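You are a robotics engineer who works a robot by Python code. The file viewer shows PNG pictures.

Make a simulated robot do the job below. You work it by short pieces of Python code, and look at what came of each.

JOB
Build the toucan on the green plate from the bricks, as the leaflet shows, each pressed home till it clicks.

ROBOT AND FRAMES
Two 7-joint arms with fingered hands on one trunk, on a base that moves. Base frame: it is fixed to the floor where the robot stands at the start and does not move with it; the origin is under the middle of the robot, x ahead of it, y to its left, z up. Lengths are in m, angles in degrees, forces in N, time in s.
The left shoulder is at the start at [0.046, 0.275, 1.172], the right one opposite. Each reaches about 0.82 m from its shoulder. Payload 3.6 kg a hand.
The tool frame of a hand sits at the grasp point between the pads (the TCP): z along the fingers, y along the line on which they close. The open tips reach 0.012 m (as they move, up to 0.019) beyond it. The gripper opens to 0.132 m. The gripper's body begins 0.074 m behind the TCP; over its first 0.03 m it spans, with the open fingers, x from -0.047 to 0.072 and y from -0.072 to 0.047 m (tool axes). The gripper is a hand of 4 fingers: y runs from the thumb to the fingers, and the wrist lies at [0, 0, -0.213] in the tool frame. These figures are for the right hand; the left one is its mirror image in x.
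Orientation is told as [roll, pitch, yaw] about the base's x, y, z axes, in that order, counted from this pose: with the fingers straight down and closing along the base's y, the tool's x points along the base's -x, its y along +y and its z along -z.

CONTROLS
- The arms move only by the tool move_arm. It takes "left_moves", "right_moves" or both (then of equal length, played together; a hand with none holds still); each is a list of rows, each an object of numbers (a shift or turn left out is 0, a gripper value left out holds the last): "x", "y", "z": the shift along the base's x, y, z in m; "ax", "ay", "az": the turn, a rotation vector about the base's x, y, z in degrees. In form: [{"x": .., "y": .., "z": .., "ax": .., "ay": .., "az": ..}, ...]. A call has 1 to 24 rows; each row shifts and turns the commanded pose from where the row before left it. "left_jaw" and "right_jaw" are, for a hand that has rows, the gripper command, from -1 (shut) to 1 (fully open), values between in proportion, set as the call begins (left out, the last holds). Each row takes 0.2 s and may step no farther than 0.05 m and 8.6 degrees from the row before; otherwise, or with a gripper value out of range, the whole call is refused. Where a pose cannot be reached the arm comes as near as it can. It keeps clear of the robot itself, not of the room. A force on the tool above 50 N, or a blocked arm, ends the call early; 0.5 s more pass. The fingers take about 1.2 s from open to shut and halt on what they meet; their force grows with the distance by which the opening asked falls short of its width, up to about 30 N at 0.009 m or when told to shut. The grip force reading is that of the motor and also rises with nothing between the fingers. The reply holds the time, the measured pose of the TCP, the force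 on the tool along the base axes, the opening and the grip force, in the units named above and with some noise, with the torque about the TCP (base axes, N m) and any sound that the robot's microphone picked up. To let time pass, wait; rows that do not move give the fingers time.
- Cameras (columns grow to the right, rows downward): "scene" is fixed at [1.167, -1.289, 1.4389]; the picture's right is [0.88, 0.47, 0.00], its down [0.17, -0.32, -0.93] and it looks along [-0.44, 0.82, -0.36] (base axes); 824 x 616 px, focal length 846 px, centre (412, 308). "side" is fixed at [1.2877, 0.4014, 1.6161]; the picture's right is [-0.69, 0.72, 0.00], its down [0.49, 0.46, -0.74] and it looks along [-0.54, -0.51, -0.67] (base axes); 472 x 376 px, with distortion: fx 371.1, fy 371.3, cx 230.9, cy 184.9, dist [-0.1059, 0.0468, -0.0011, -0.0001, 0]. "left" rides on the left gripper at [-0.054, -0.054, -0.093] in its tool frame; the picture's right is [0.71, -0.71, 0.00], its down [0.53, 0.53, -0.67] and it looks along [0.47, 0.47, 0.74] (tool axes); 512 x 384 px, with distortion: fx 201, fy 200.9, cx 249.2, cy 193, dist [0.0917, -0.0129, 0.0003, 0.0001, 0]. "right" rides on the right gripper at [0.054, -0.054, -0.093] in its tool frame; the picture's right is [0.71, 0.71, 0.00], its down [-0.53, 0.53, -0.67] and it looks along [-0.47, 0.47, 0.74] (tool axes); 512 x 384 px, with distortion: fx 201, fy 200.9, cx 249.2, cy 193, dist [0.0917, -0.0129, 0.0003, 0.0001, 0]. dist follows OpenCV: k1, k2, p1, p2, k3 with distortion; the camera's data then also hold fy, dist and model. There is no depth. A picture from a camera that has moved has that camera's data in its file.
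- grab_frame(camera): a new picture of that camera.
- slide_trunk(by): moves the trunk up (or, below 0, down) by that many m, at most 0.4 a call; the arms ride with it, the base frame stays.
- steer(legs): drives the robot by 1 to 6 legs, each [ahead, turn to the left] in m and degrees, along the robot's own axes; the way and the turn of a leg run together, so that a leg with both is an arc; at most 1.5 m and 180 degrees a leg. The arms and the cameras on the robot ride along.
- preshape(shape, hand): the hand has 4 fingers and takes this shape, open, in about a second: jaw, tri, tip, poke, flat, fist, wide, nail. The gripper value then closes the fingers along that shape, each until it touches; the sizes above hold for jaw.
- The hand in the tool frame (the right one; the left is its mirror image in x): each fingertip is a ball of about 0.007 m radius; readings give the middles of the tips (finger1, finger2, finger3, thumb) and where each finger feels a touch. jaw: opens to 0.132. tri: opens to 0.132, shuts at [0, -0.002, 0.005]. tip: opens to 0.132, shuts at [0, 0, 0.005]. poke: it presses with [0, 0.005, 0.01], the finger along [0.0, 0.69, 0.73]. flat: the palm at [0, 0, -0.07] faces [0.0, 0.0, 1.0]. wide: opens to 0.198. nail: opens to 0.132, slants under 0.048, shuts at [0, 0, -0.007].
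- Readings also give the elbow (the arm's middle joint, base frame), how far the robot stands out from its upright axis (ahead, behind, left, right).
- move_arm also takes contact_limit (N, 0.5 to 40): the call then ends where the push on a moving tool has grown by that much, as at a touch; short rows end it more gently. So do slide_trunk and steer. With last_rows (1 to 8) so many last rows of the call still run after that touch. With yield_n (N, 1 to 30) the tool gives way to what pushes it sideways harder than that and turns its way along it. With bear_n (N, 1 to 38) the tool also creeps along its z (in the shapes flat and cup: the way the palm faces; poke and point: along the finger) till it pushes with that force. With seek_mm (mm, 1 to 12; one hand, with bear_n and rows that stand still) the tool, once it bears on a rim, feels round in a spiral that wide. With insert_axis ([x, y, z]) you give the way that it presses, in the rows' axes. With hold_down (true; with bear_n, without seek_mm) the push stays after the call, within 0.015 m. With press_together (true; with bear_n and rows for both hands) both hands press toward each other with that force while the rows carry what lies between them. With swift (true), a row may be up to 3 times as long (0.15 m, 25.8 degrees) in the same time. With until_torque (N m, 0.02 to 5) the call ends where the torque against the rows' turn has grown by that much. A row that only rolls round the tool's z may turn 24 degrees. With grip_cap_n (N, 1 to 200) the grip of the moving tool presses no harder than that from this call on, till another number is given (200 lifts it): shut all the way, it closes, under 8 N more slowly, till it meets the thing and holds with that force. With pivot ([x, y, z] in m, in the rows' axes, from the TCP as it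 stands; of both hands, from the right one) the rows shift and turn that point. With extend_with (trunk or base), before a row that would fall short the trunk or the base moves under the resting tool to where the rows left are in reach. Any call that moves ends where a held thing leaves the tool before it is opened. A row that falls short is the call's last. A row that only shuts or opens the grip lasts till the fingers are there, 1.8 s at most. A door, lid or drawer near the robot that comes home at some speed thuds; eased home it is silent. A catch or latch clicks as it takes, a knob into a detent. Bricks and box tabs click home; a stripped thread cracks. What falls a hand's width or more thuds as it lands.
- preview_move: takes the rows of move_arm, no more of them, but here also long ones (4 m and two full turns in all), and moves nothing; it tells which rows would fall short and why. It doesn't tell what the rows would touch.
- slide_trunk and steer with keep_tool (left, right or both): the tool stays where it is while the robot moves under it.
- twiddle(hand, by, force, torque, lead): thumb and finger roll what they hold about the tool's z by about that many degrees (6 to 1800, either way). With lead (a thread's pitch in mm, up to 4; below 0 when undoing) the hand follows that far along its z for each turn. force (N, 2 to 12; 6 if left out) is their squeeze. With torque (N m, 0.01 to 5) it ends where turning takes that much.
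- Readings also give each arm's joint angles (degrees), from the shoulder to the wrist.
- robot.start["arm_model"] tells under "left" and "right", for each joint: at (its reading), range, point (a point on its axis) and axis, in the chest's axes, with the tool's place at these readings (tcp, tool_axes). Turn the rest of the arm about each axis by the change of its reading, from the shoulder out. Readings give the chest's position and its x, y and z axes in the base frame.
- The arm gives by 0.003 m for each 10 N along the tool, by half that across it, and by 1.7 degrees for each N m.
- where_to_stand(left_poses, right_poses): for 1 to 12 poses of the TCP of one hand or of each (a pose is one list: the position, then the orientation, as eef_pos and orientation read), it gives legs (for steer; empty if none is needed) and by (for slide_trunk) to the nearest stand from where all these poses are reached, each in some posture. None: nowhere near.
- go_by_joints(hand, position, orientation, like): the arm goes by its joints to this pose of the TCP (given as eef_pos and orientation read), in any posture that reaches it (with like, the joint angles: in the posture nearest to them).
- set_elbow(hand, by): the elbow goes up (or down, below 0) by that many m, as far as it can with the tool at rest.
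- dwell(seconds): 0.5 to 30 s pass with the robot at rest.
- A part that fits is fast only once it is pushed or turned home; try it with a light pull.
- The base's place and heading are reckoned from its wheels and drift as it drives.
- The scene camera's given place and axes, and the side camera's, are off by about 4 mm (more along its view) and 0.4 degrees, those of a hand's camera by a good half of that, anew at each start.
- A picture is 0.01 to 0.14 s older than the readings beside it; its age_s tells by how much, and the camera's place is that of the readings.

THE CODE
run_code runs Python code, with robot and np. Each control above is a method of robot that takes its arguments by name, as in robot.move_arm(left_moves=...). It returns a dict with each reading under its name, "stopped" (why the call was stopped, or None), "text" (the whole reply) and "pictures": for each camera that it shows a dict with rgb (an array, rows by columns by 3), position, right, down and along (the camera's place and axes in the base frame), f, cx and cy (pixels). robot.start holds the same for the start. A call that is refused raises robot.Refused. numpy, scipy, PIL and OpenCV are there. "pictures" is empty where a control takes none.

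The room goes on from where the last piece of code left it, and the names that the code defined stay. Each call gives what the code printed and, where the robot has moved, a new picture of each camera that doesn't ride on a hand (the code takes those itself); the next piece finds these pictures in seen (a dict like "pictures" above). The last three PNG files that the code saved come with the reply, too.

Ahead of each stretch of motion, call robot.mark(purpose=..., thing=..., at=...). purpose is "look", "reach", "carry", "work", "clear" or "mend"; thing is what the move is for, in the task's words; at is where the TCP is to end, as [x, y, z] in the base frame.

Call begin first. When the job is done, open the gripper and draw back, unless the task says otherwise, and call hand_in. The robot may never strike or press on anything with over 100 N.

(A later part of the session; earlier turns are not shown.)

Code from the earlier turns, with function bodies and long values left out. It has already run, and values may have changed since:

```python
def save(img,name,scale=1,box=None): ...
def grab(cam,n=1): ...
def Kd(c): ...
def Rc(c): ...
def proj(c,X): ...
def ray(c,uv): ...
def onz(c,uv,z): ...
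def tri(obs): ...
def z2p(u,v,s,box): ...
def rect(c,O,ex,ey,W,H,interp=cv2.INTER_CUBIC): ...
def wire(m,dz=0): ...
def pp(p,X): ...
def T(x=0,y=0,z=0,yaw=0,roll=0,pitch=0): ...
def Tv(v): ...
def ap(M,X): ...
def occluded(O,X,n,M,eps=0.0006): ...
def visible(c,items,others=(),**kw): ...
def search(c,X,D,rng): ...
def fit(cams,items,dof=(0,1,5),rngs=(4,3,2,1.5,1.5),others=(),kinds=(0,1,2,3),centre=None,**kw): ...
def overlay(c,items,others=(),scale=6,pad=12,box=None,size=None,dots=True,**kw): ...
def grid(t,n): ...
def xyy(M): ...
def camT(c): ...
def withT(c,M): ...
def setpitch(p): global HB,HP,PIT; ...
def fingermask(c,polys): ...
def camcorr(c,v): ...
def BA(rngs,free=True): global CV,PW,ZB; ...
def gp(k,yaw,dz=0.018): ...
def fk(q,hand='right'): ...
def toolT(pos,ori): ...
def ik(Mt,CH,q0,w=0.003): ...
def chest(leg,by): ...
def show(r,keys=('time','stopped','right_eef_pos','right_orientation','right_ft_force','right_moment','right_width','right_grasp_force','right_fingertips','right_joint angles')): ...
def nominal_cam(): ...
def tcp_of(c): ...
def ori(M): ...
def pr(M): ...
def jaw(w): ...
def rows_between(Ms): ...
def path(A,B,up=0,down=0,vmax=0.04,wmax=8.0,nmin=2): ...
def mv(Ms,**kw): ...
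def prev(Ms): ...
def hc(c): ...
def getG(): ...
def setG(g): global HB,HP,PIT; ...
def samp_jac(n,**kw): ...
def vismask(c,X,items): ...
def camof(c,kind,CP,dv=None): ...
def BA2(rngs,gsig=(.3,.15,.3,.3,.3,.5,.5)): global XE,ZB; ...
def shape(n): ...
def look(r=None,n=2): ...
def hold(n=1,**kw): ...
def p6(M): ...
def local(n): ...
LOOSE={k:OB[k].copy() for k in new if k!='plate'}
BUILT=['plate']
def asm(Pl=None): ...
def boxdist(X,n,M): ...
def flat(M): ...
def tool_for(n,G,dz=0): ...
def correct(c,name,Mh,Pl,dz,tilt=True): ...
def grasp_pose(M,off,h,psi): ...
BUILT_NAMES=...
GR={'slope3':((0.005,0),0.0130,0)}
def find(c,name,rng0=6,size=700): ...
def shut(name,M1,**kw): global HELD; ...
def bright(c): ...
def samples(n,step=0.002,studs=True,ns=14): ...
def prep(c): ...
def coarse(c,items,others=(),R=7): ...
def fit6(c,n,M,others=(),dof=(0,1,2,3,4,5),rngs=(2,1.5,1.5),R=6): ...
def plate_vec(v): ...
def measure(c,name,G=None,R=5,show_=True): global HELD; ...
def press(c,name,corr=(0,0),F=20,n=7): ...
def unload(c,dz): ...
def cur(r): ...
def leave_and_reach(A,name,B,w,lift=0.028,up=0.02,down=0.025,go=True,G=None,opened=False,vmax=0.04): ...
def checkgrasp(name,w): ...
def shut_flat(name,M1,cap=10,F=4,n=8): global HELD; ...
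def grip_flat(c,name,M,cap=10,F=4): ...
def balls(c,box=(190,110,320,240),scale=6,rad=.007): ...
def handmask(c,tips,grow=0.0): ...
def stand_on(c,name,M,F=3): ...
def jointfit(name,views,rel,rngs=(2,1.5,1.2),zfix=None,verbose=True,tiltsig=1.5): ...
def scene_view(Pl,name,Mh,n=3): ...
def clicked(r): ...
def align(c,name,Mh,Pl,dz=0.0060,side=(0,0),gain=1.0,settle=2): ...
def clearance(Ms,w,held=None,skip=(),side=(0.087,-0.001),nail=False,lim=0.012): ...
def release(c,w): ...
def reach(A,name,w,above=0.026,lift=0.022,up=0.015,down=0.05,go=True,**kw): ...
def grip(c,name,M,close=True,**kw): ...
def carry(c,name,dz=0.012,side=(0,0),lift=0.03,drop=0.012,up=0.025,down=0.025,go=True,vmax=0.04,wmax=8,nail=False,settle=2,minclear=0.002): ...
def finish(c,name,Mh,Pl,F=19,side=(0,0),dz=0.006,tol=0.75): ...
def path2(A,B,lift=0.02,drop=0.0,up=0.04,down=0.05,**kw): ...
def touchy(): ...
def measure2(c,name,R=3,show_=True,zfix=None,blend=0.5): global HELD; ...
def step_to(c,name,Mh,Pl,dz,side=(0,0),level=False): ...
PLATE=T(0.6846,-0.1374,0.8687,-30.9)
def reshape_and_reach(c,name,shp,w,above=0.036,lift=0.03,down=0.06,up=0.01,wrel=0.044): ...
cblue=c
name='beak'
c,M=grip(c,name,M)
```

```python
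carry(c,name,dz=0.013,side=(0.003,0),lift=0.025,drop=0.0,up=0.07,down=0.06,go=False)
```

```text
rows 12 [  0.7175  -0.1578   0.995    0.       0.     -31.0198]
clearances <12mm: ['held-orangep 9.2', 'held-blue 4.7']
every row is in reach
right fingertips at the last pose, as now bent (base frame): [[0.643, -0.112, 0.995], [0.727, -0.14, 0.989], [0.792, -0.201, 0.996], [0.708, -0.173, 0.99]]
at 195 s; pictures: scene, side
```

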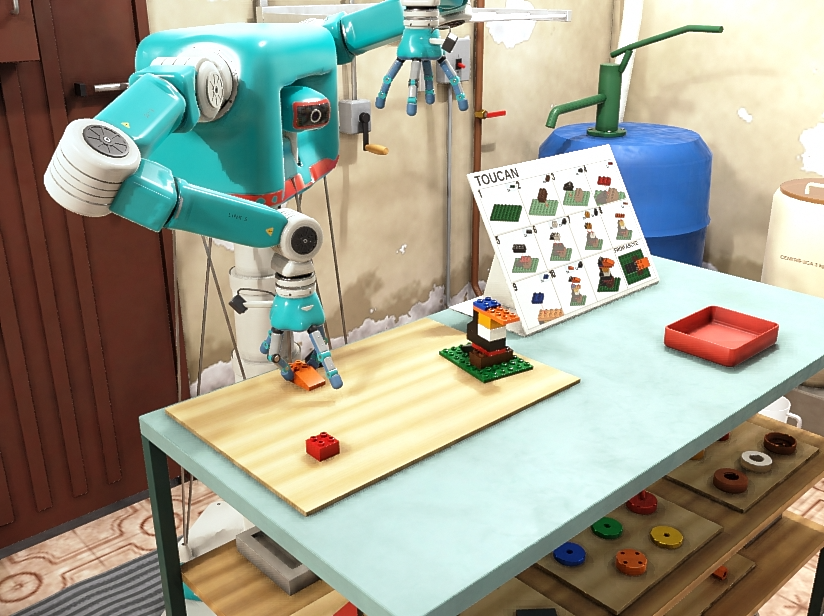

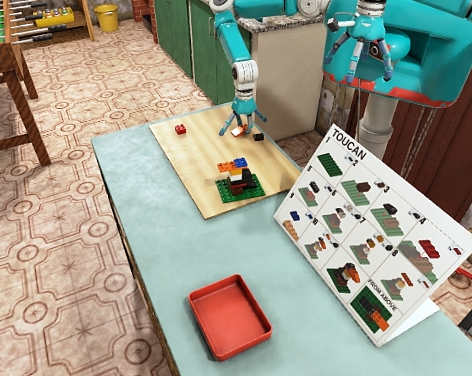

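```python
c=carry(c,name,dz=0.014,side=(0.003,0),lift=0.025,drop=0.0,up=0.07,down=0.07)
Mh,Pl,rel=measure2(c,name,R=3,blend=0.3)
```

```text
rows 12 [  0.7175  -0.1578   0.996    0.       0.     -31.0198]
clearances <12mm: ['held-orangep 10.2', 'held-blue 5.4']
time: 197.6 | stopped: None | eef_pos: [0.7168, -0.1572, 0.9933] | orientation: [0.4, -0.1, -30.6] | ft_force: [-0.4, 0.2, -0.2] | moment: [-0.03, 0.02, -0.01] | width: 0.028 | grasp_force: 30.3 | fingertips: [[0.0838, 0.0001, 0.0002], [0.0005, 0.0185, 0.0051], [-0.0786, -0.0008, 0.0031], [-0.0003, -0.0187, 0.0039]] | joint angles: [54.1, 46.1, -44.9, 77.7, 67.5, -94.9, -10.8]
  >> ['right_mean force: [-0.05, 0.41, 0.18]', 'right_touch: [-, [-0.0005, 0.0154, 0.0048], -, [-0.0008, -0.0157, 0.0044]]', "right joints allow a turn about the tool's z of: [200.0, -160.0]"]
dof 4 plate [ 684.27 -137.37  868.85    0.      0.    -30.87] 0.41 1252 | held vs seat [ 2.29  1.05 10.94  0.33 -0.37  0.29]
dof 6 plate [ 684.27 -137.47  868.71   -0.14   -0.08  -30.89] 0.39 1259 | held vs seat [ 2.38  0.89 11.01  0.47 -0.3   0.31]
held in hand [ 12.13   0.1  -17.61  -0.07  -0.18   0.05] 0.19 231
joint 1 zfix None [ 2.43  0.91 10.94  0.45 -0.29  0.29] inset [-0.03] cost 491.5
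joint 2 zfix None [ 2.42  0.88 10.93  0.46 -0.26  0.32] inset [-0.03 -0.44] cost 794.6
in hand (joint) [ 12.16   0.12 -17.68  -0.08  -0.15   0.07] plate in scene [ 681.8  -136.78  868.95   -0.03   -0.03  -31.08]
touch y -0.22, off by -0.36 -> rel [ 2.29  0.77 11.13  0.46 -0.26  0.32]
at 198 s; pictures: scene, side, a.png
```

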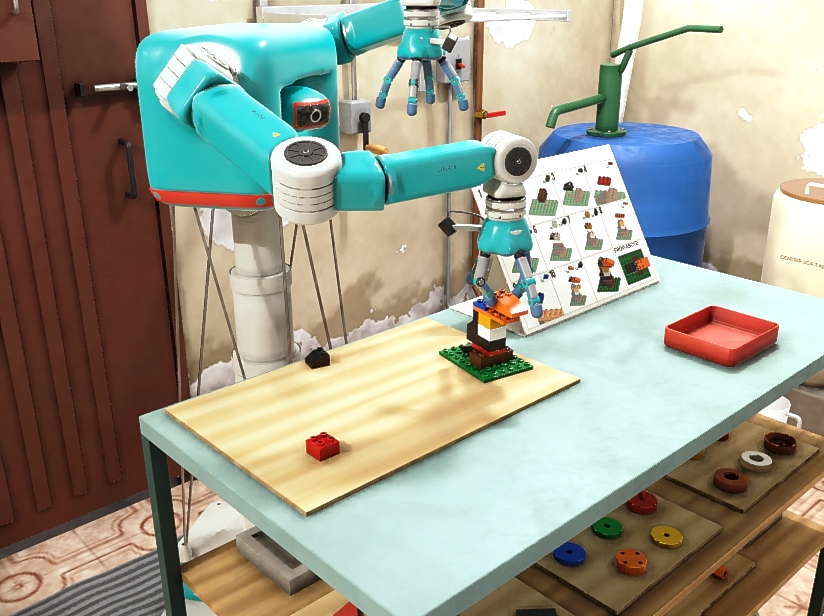

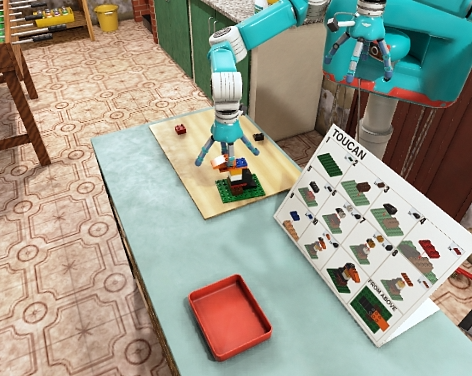

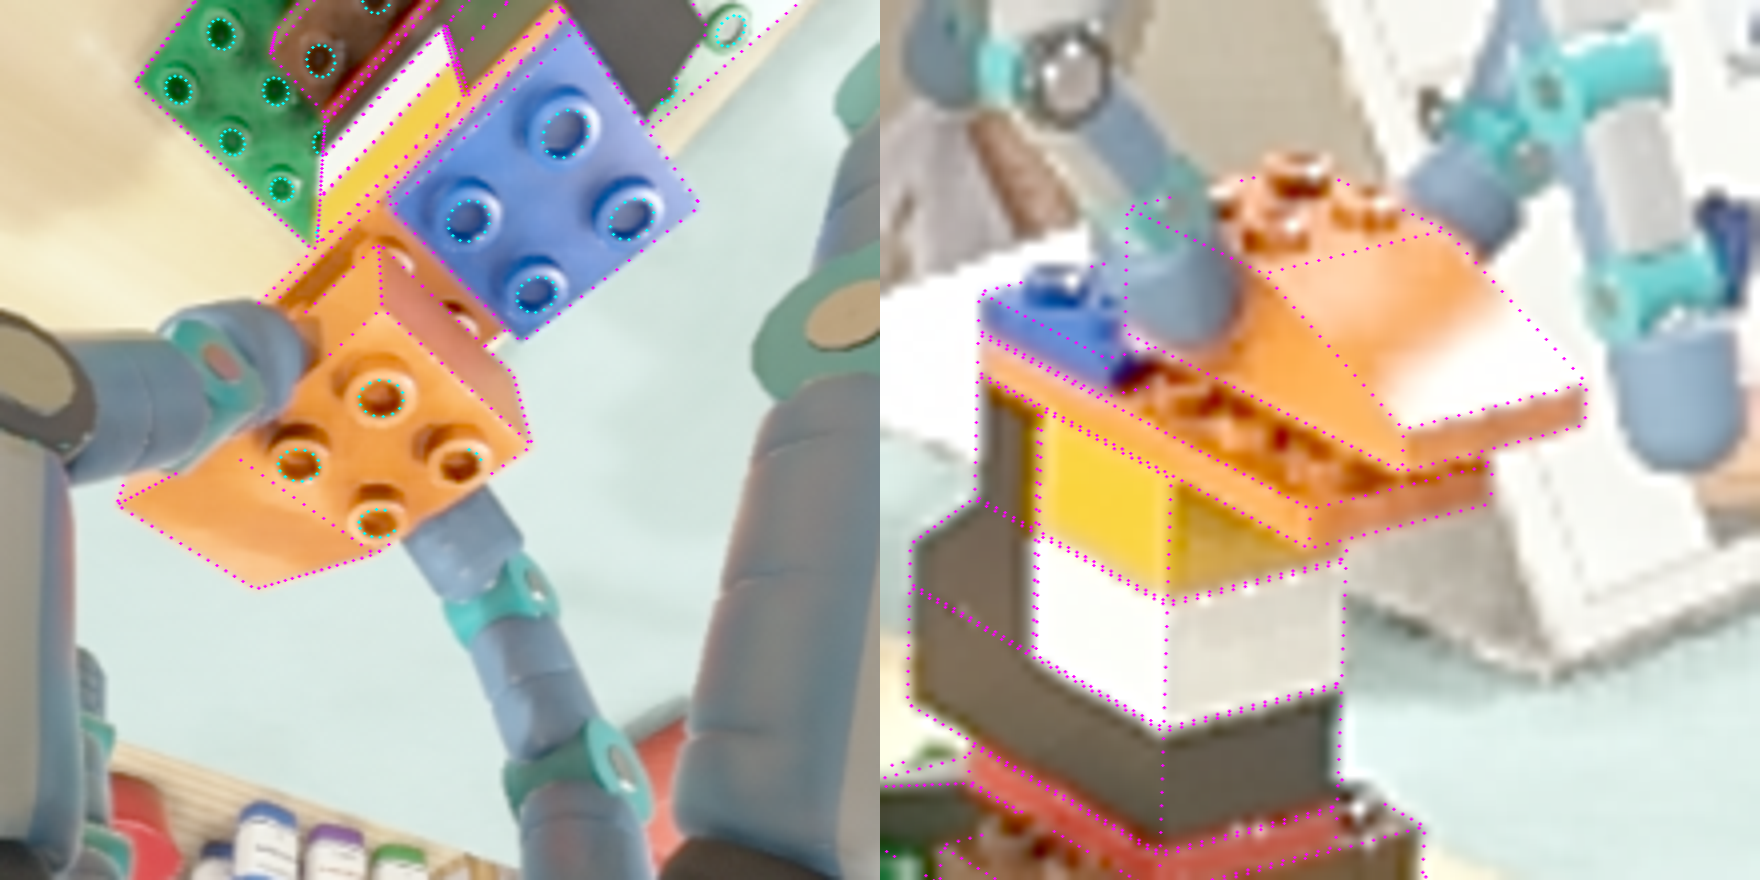

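```python
A=c['tcp']; B=T(*plate_vec([-0.0017,-0.0008,-0.0052]))@A
r=mv(path(A,B,nmin=3)+[B]*2); c=look(n=3); Mh,Pl,rel=measure2(c,name,R=2,blend=0.2)
```

```text
time: 198.7 | stopped: None | eef_pos: [0.7157, -0.1568, 0.9887] | orientation: [0.4, -0.1, -30.6] | ft_force: [-0.1, 0.4, -0.9] | moment: [0.03, -0.04, 0.02] | width: 0.028 | grasp_force: 29.3 | fingertips: [[0.0838, 0.0001, 0.0002], [0.0005, 0.0185, 0.0051], [-0.0786, -0.0008, 0.0031], [-0.0003, -0.0187, 0.0039]] | joint angles: [53.7, 45.8, -45.1, 77.6, 67.1, -94.5, -10.7]
  >> ['right_mean force: [-0.04, 0.25, 0.02]', 'right_touch: [-, [0.0, 0.0146, 0.0053], -, [0.0003, -0.0166, 0.0043]]', "right joints allow a turn about the tool's z of: [200.0, -160.0]"]
dof 4 plate [ 683.05 -138.16  868.5     0.      0.    -30.85] 0.48 1334 | held vs seat [ 1.34  1.39  5.83  0.07 -0.26  0.3 ]
dof 6 plate [ 683.01 -138.3   868.08   -0.28   -0.    -30.83] 0.39 1308 | held vs seat [ 1.3   1.01  6.25  0.36 -0.26  0.28]
held in hand [ 12.01  -0.04 -17.44  -0.16  -0.13   0.04] 0.2 224
joint 1 zfix None [ 1.53  1.15  5.92  0.29 -0.28  0.22] inset [-0.09] cost 540.7
joint 2 zfix None [ 1.31  1.    6.28  0.33 -0.11  0.33] inset [-0.02 -0.26] cost 816.2
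in hand (joint) [ 11.95  -0.07 -17.38  -0.17  -0.01   0.07] plate in scene [ 682.27 -138.01  869.54   -0.1     0.01  -31.02]
touch y -0.38, off by -0.35 -> rel [ 1.22  0.92  6.41  0.33 -0.11  0.33]
at 199 s; pictures: scene, side, a.png
```

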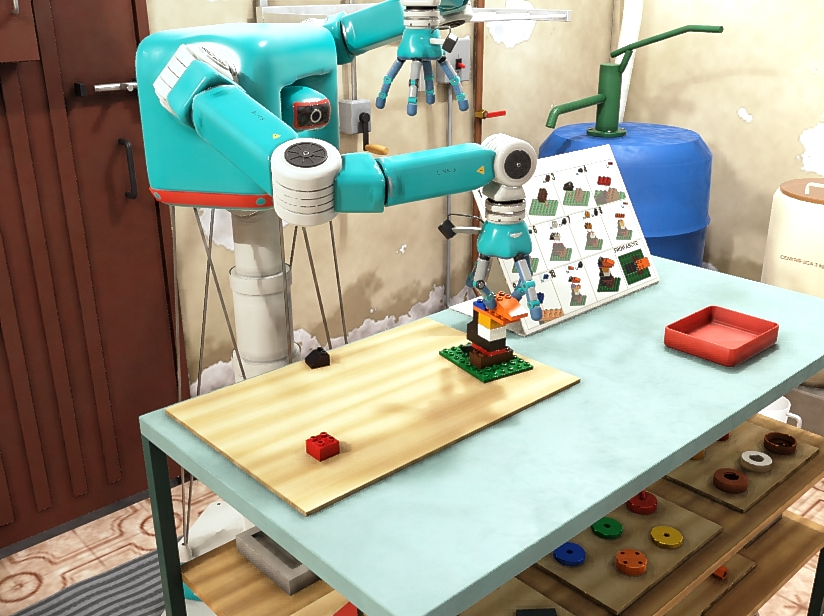

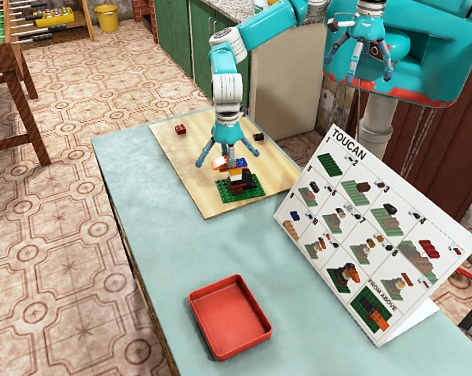

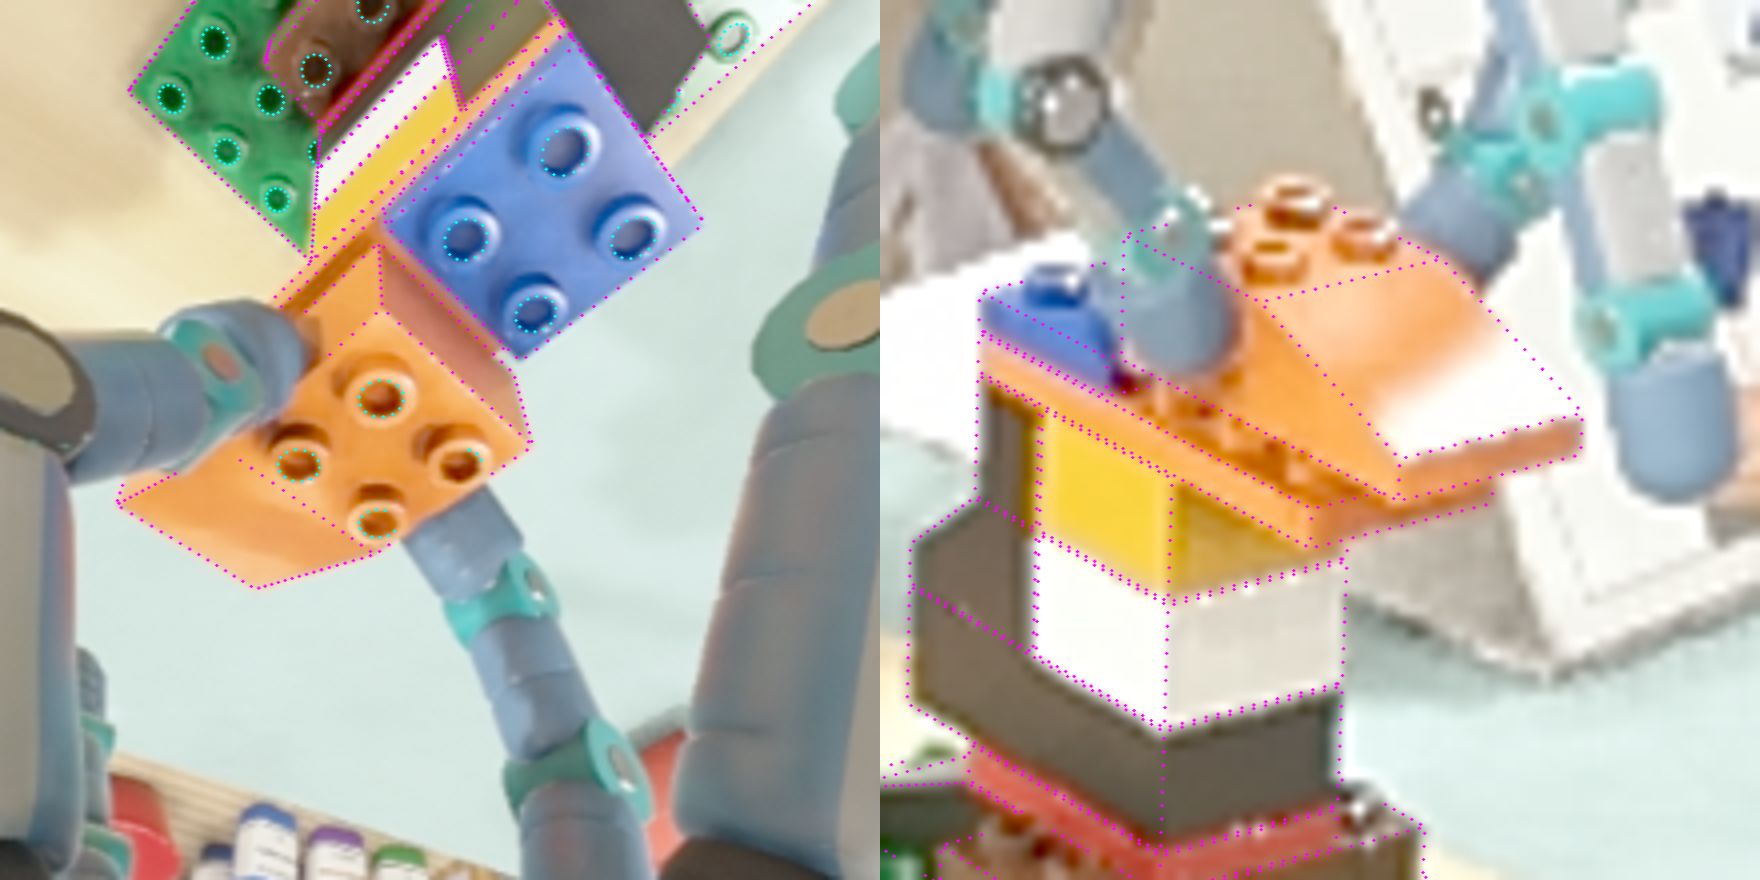

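```python
A=c['tcp']; B=T(*plate_vec([-0.0012,-0.0010,-0.0011]))@A
r=mv([A,B,B,B]); c=look(n=3); Mh,Pl,rel=measure2(c,name,R=2,blend=0.2)
```

```text
time: 199.4 | stopped: None | eef_pos: [0.7136, -0.1569, 0.9859] | orientation: [0.4, -0.1, -30.6] | ft_force: [-0.5, 0.4, -0.6] | moment: [0.01, 0.03, 0.04] | width: 0.028 | grasp_force: 30.3 | fingertips: [[0.0838, 0.0001, 0.0002], [0.0005, 0.0185, 0.0051], [-0.0786, -0.0008, 0.0031], [-0.0003, -0.0187, 0.0039]] | joint angles: [53.4, 45.9, -45.0, 78.1, 67.1, -94.4, -10.5]
  >> ['right_mean force: [0.3, -0.15, 0.18]', 'right_touch: [-, [0.0005, 0.0144, 0.0047], -, [-0.0005, -0.0162, 0.0041]]', "right joints allow a turn about the tool's z of: [200.0, -160.0]"]
dof 4 plate [ 683.14 -139.18  869.7     0.      0.    -30.9 ] 0.47 1361 | held vs seat [-0.07  0.22  4.61  0.17 -0.28  0.28]
dof 6 plate [ 683.08 -139.26  869.4    -0.21    0.02  -30.91] 0.43 1374 | held vs seat [-0.1  -0.05  4.93  0.38 -0.3   0.3 ]
held in hand [ 12.01  -0.01 -17.47  -0.17  -0.14   0.05] 0.21 239
joint 1 zfix None [-0.03 -0.01  4.82  0.35 -0.34  0.24] inset [-0.05] cost 623.6
joint 2 zfix None [-0.07 -0.01  4.79  0.31 -0.37  0.23] inset [-0.07 -0.45] cost 841.4
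in hand (joint) [ 12.17   0.1  -17.74  -0.25  -0.12   0.02] plate in scene [ 682.03 -137.39  869.24   -0.08    0.01  -31.11]
touch y -0.38, off by -0.53 -> rel [-0.2  -0.11  4.98  0.31 -0.37  0.23]
at 199 s; pictures: scene, side, a.png
```

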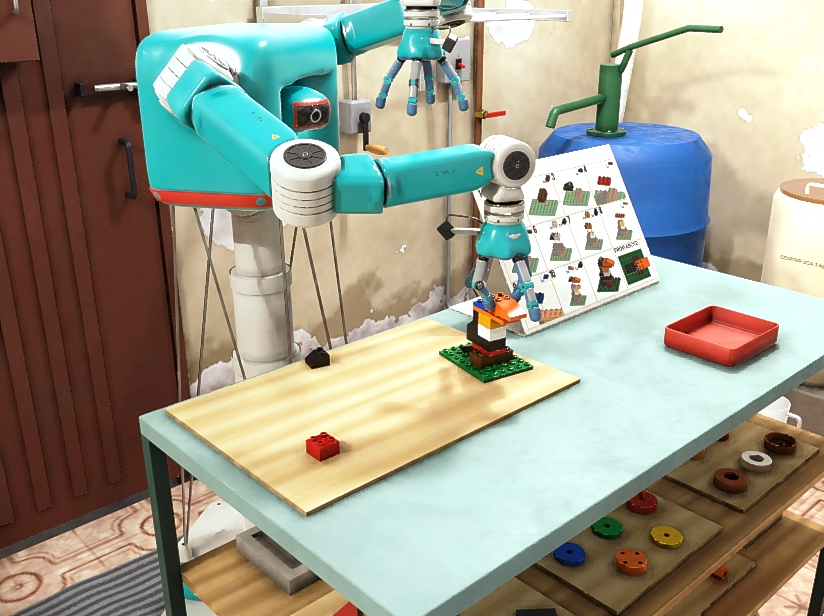

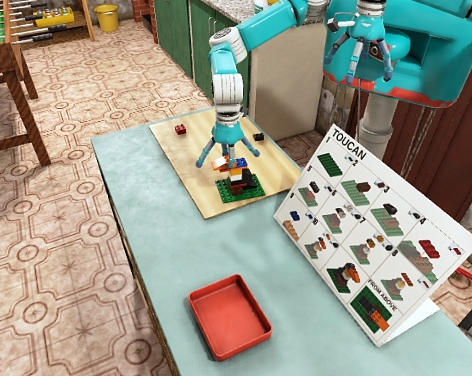

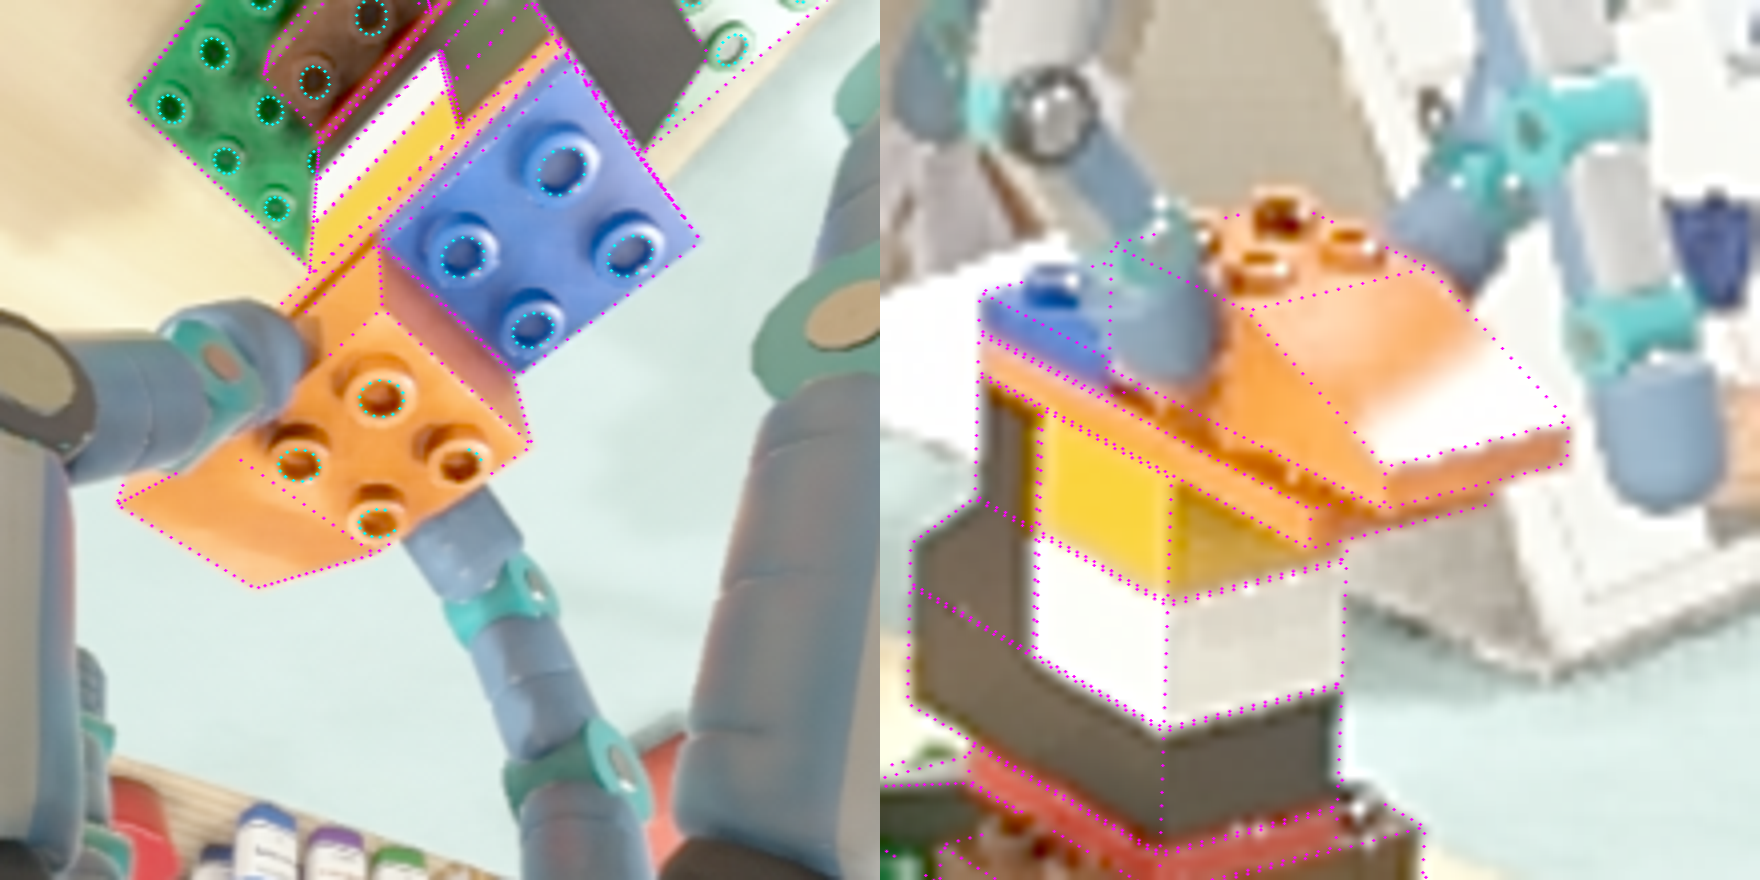

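```python
r,c=press(c,name,(0,-0.0001),F=24,n=7); Mh,Pl,rel=measure2(c,name,R=5,blend=0)
```

```text
time: 201.0 | stopped: None | eef_pos: [0.7139, -0.1573, 0.98] | orientation: [0.4, -0.5, -30.6] | ft_force: [-0.6, -3.7, 24.1] | moment: [-0.03, 0.05, 0.0] | width: 0.03 | grasp_force: 29.8 | fingertips: [[0.0838, 0.0001, 0.0002], [-0.0005, 0.0193, 0.0038], [-0.0786, -0.0008, 0.0031], [0.0005, -0.0188, 0.0023]] | joint angles: [53.1, 45.3, -45.4, 77.0, 66.2, -93.4, -11.0]
  >> ['right_mean force: [-0.98, -2.24, 16.99]', 'right_touch: [-, [-0.0003, 0.0159, 0.0037], -, [0.0004, -0.0161, 0.0043]]', "right joints allow a turn about the tool's z of: [210.0, -160.0]", 'heard: click']
dof 4 plate [ 685.3  -138.22  868.01    0.      0.    -30.63] 0.46 1303 | held vs seat [ 0.07  0.13 -0.35 -0.26 -0.02 -0.05]
dof 6 plate [ 685.19 -138.23  867.65   -0.22    0.15  -30.64] 0.4 1304 | held vs seat [-0.1  -0.16  0.13 -0.04 -0.17 -0.05]
held in hand [ 12.06   0.15 -15.55  -0.68   0.59  -0.04] 0.19 216
joint 1 zfix None [-0.37 -0.39  0.61  0.14 -0.1  -0.06] inset [0.11] cost 542.6
joint 2 zfix None [ 0.1   0.02 -0.11  0.16 -0.19 -0.11] inset [-0.01 -0.16] cost 797.8
in hand (joint) [ 12.24   0.34 -15.79  -0.48   0.56  -0.1 ] plate in scene [ 682.04 -136.76  868.89   -0.11    0.13  -30.79]
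at 201 s; pictures: scene, side, a.png
```

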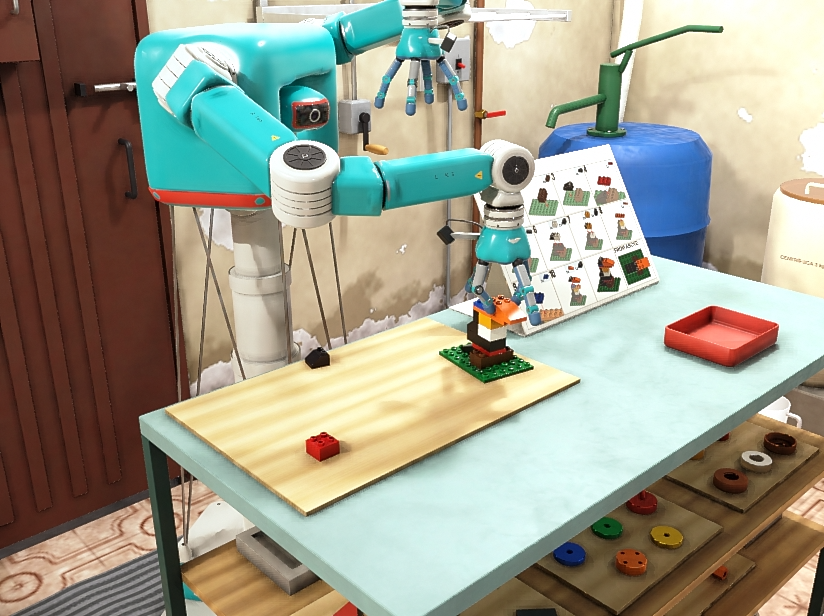

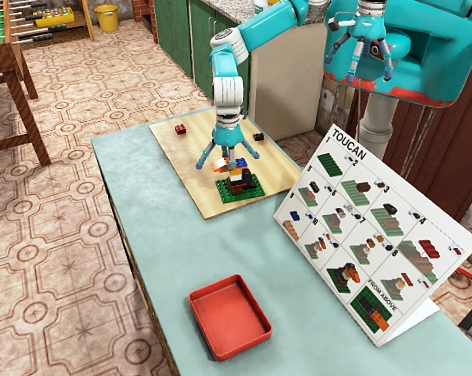

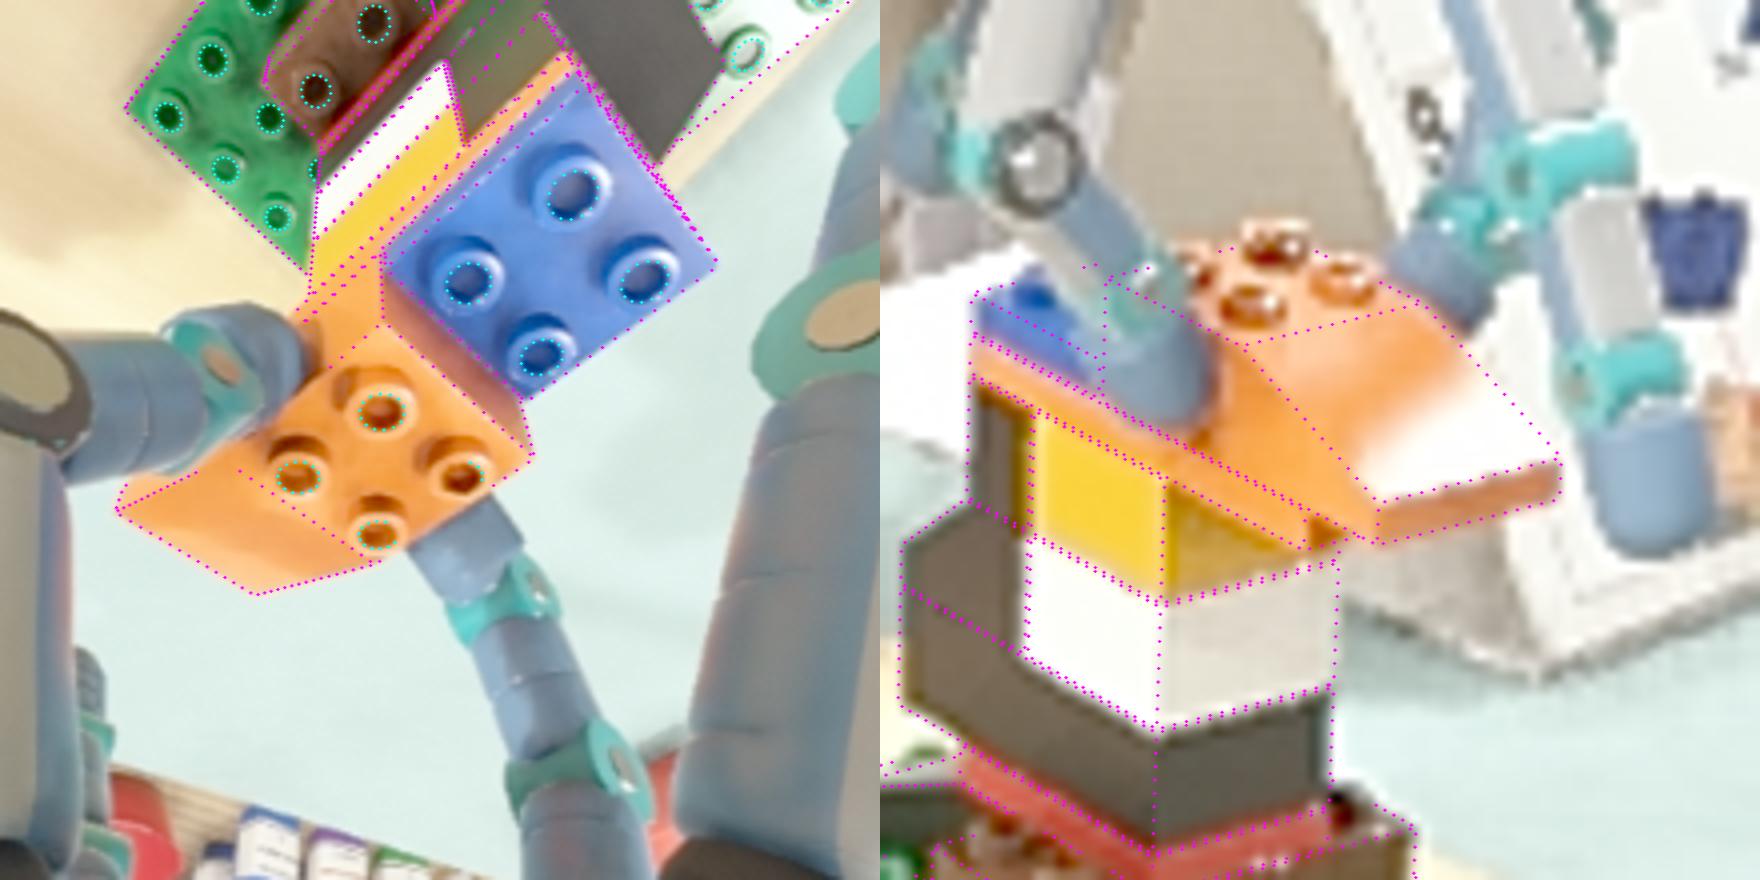

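```python
BUILT.append(name); PLATE[2,3]=0.8687; HELD=None; print(p6(PLATE))
name='slopeB'
GR['slopeB']=((0.0025,0),0.013,0)
G=checkgrasp(name,0.048)
Gs=grasp_pose(PLATE@local(name),*GR[name]); print(pr(Gs))
for sd in((0.076,0.004),(0.087,-0.001)): clearance([T(z=.03)@Gs,T(z=-0.002)@Gs],0.026,side=sd,lim=0.02)
reach(T(z=0.002)@c['tcp'],name,0.048,above=0.034,lift=0.026,up=0.012,down=0.06,go=False)
```

```text
[ 685.2  -138.22  868.7     0.      0.    -30.64]
slopeB [ 0.4475 -0.2677  0.8878  0.      0.     55.6117]
clearances <12mm: ['pinch-slopeB 7.9']
clearances <12mm: ['pinch-slopeB 7.9']
clearances <12mm: ['pinch-slopeB 7.9']
[  0.6873  -0.1395   0.9899   0.       0.     -30.6382]
clearances <12mm: ['pinch-yellow 13.6', 'pinch-black12 13.8', 'pinch-orangep 7.4', 'side-orangep 13.8', 'pinch-blue 1.5', 'pinch-beak 7.1', 'side-beak -7.5']
clearances <12mm: ['pinch-yellow 13.6', 'pinch-black12 13.8', 'pinch-orangep 7.4', 'pinch-blue 1.5', 'pinch-beak 7.1', 'side-beak 2.5']
rows 14
clearances <12mm: ['pinch-beak 8.4', 'side-beak 8.7']
clearances <12mm: ['pinch-beak 8.4']
every row is in reach
right fingertips at the last pose, as now bent (base frame): [[0.397, -0.336, 0.907], [0.429, -0.257, 0.903], [0.49, -0.202, 0.903], [0.461, -0.278, 0.904]]
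at 201 s; pictures: scene, side
```

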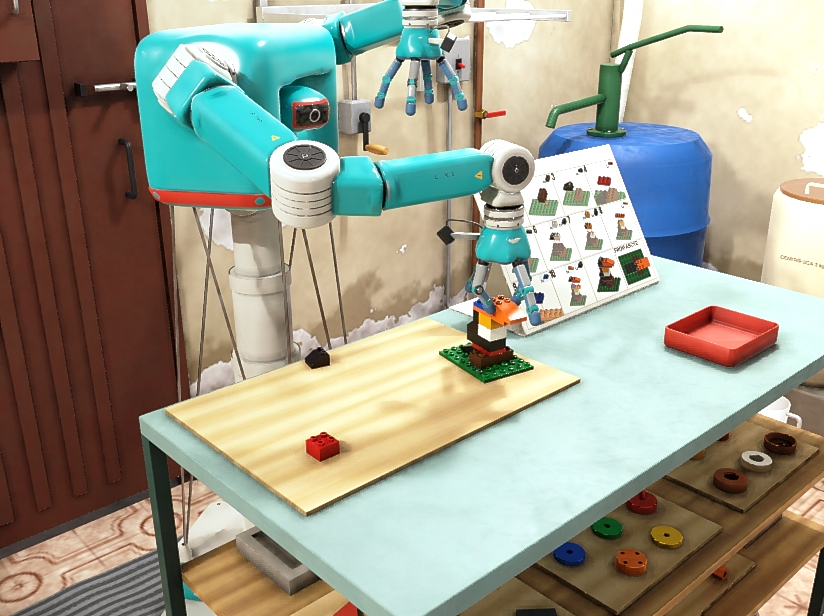

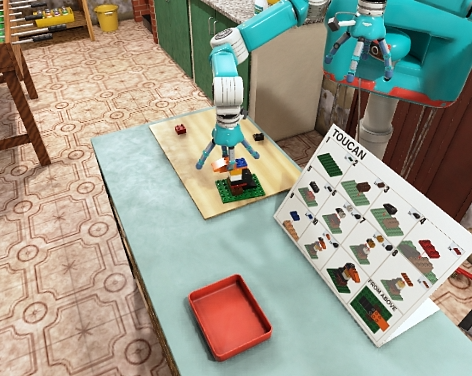

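```python
A=release(c,0.048)
c=reach(A,name,0.048,above=0.034,lift=0.030,up=0.012,down=0.06)
M=find(c,name)
```

```text
time: 201.9 | stopped: None | eef_pos: [0.7137, -0.1562, 0.9786] | orientation: [0.1, -0.1, -30.6] | ft_force: [-0.4, 0.2, 0.2] | moment: [0.02, -0.02, -0.04] | width: 0.0422 | grasp_force: 0.1 | fingertips: [[0.0847, -0.0001, 0.0], [-0.0003, 0.0247, 0.0054], [-0.081, -0.0003, 0.0019], [-0.0002, -0.0275, 0.0036]] | joint angles: [53.1, 45.3, -45.4, 77.0, 66.6, -93.9, -11.0]
  >> ["right joints allow a turn about the tool's z of: [200.0, -160.0]"]
rows 14
clearances <12mm: ['pinch-beak 9.8', 'side-beak 9.6']
clearances <12mm: ['pinch-beak 9.8']
time: 205.4 | stopped: None | eef_pos: [0.4452, -0.2678, 0.9242] | orientation: [0.1, -0.1, 55.3] | ft_force: [-0.8, 0.1, 0.3] | moment: [-0.01, 0.05, -0.01] | width: 0.0501 | grasp_force: 0.0 | fingertips: [[0.0943, 0.0003, -0.0079], [0.001, 0.0312, 0.0046], [-0.0958, 0.0011, -0.0089], [-0.0003, -0.0308, 0.0049]] | joint angles: [16.7, 80.0, -49.0, 137.4, 58.6, -75.3, -68.8]
  >> ["right joints allow a turn about the tool's z of: [270.0, -110.0]"]
reached - planned [-0.0024 -0.0002  0.0018 -0.0363 -0.1821 -0.2622]
was [ 446.1  -269.81  868.99    0.      0.     55.61] 
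3dof [ 444.59 -267.3   870.26    0.      0.     55.88] 0.26 201 
4dof [ 444.53 -267.06  869.73    0.      0.     55.84] 0.25 202
at 205 s; pictures: scene, side, a.png
```

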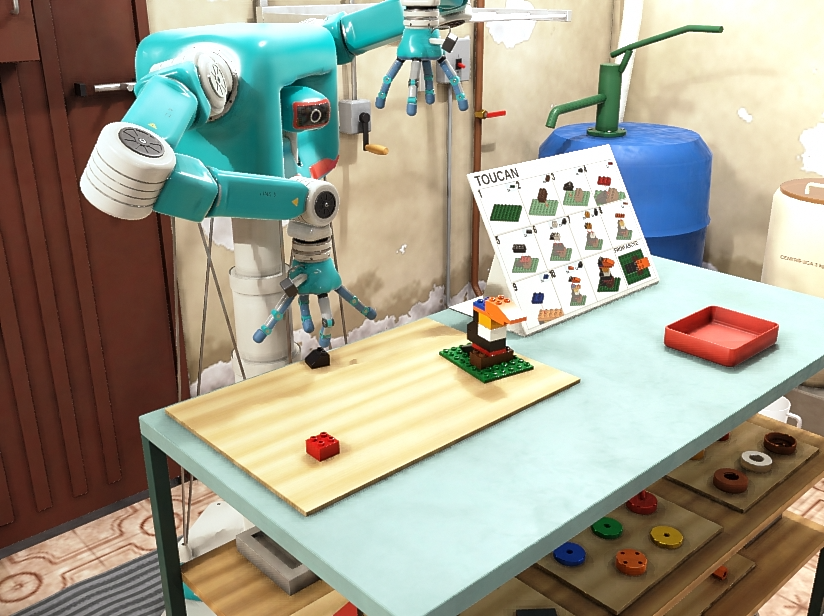

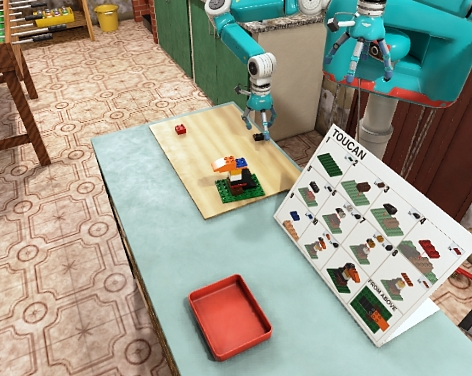

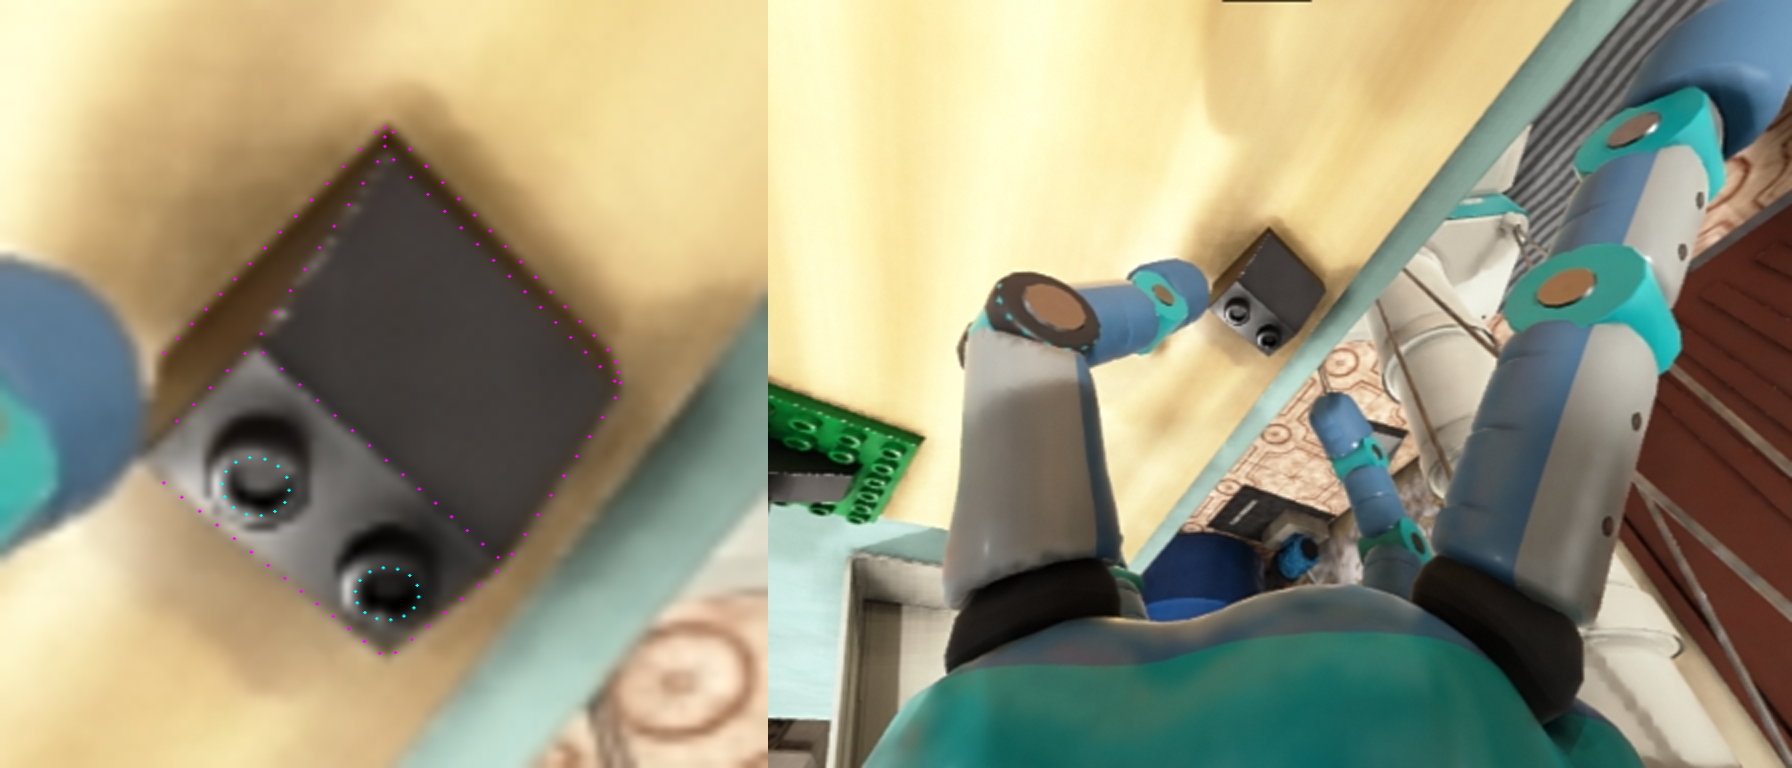

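```python
LOOSE[name]=M
c,M=grip(c,name,M)
```

```text
time: 206.3 | stopped: None | eef_pos: [0.4489, -0.2651, 0.8891] | orientation: [-0.1, -0.1, 55.8] | ft_force: [0.2, -0.1, 0.5] | moment: [0.0, 0.02, -0.02] | width: 0.0501 | grasp_force: 0.1 | fingertips: [[0.0943, 0.0003, -0.0079], [0.001, 0.0312, 0.0046], [-0.0958, 0.0011, -0.0089], [-0.0003, -0.0308, 0.0049]] | joint angles: [15.6, 75.4, -52.0, 132.6, 53.9, -74.2, -70.4]
  >> ["right joints allow a turn about the tool's z of: [280.0, -110.0]"]
tool vs wanted (tool axes) [-0.74 -1.39 -1.78  0.04 -0.04 -0.2 ] 0.24 203
time: 207.8 | stopped: None | eef_pos: [0.4474, -0.2654, 0.8903] | orientation: [-0.1, -0.1, 55.8] | ft_force: [0.7, -0.3, 1.0] | moment: [-0.01, 0.0, -0.02] | width: 0.0301 | grasp_force: 29.8 | fingertips: [[0.09, -0.0006, -0.0048], [-0.0006, 0.0204, 0.0041], [-0.0937, -0.0008, -0.0073], [-0.0009, -0.0186, 0.0033]] | joint angles: [15.7, 75.4, -52.0, 132.6, 54.0, -74.3, -70.4]
  >> ['right_mean force: [0.37, -0.36, 0.11]', 'right_touch: [-, [0.0006, 0.017, 0.0039], -, [-0.0002, -0.0153, 0.0042]]', "right joints allow a turn about the tool's z of: [280.0, -110.0]"]
in hand [ -3.7    1.3  -20.04   0.66   1.02   0.25] 0.16 133
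at 208 s; pictures: scene, side, a.png
```

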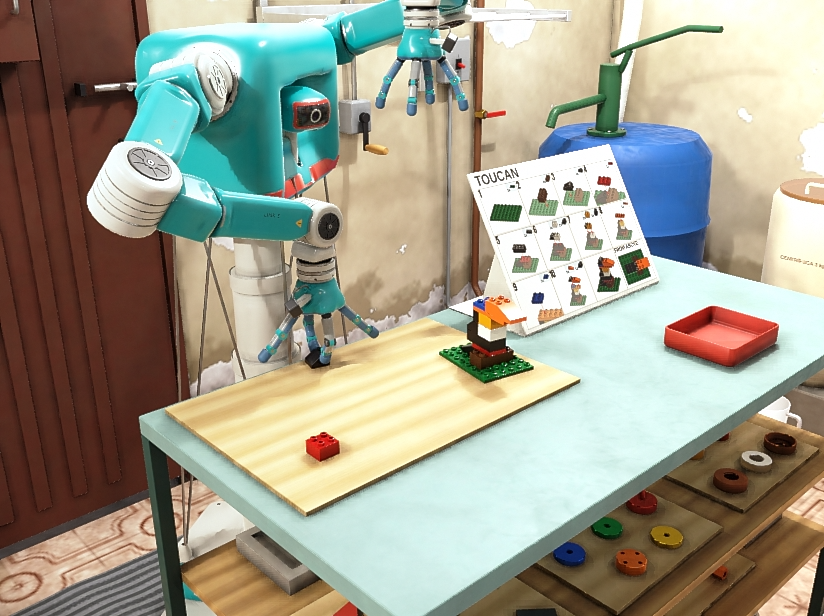

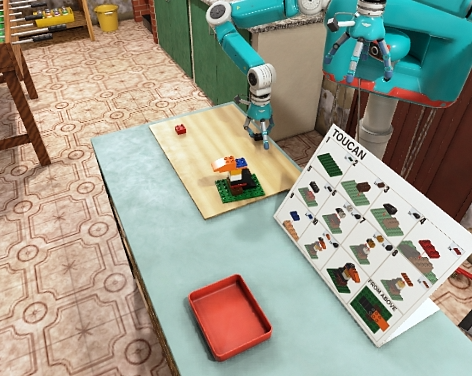

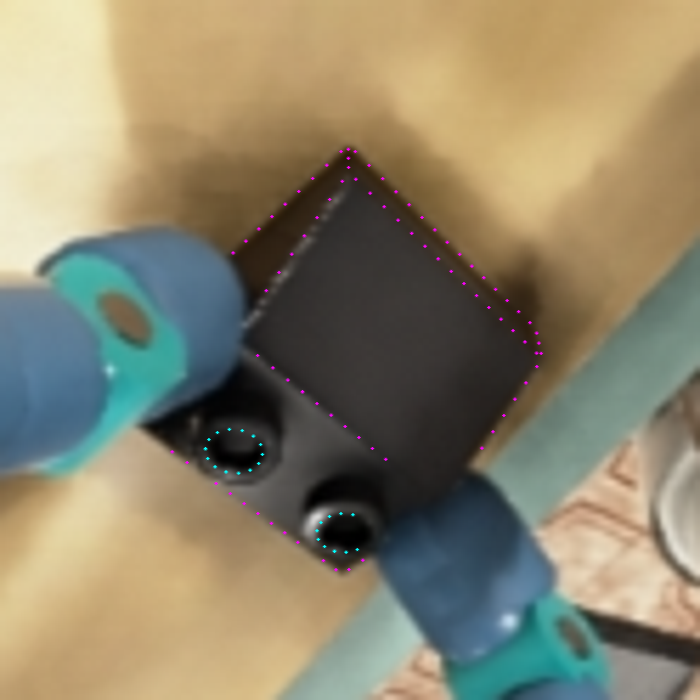

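```python
carry(c,name,dz=0.014,side=(-0.005,0),lift=0.025,drop=0.0,up=0.08,down=0.06,go=False)
Gs=HELD[1]; seat=tool_for(name,Gs); print(pr(seat))
```

```text
rows 14 [  0.6834  -0.1387   1.0051   0.       0.     -30.8721]
clearances <12mm: ['held-blue 9.9', 'side-beak 5.7', 'held-beak 5.8']
every row is in reach
right fingertips at the last pose, as now bent (base frame): [[0.605, -0.092, 1.008], [0.693, -0.121, 0.999], [0.764, -0.186, 1.01], [0.673, -0.155, 0.999]]
[  0.6875  -0.1409   0.9912  -0.6555  -1.0183 -30.8721]
at 208 s; pictures: scene, side
```

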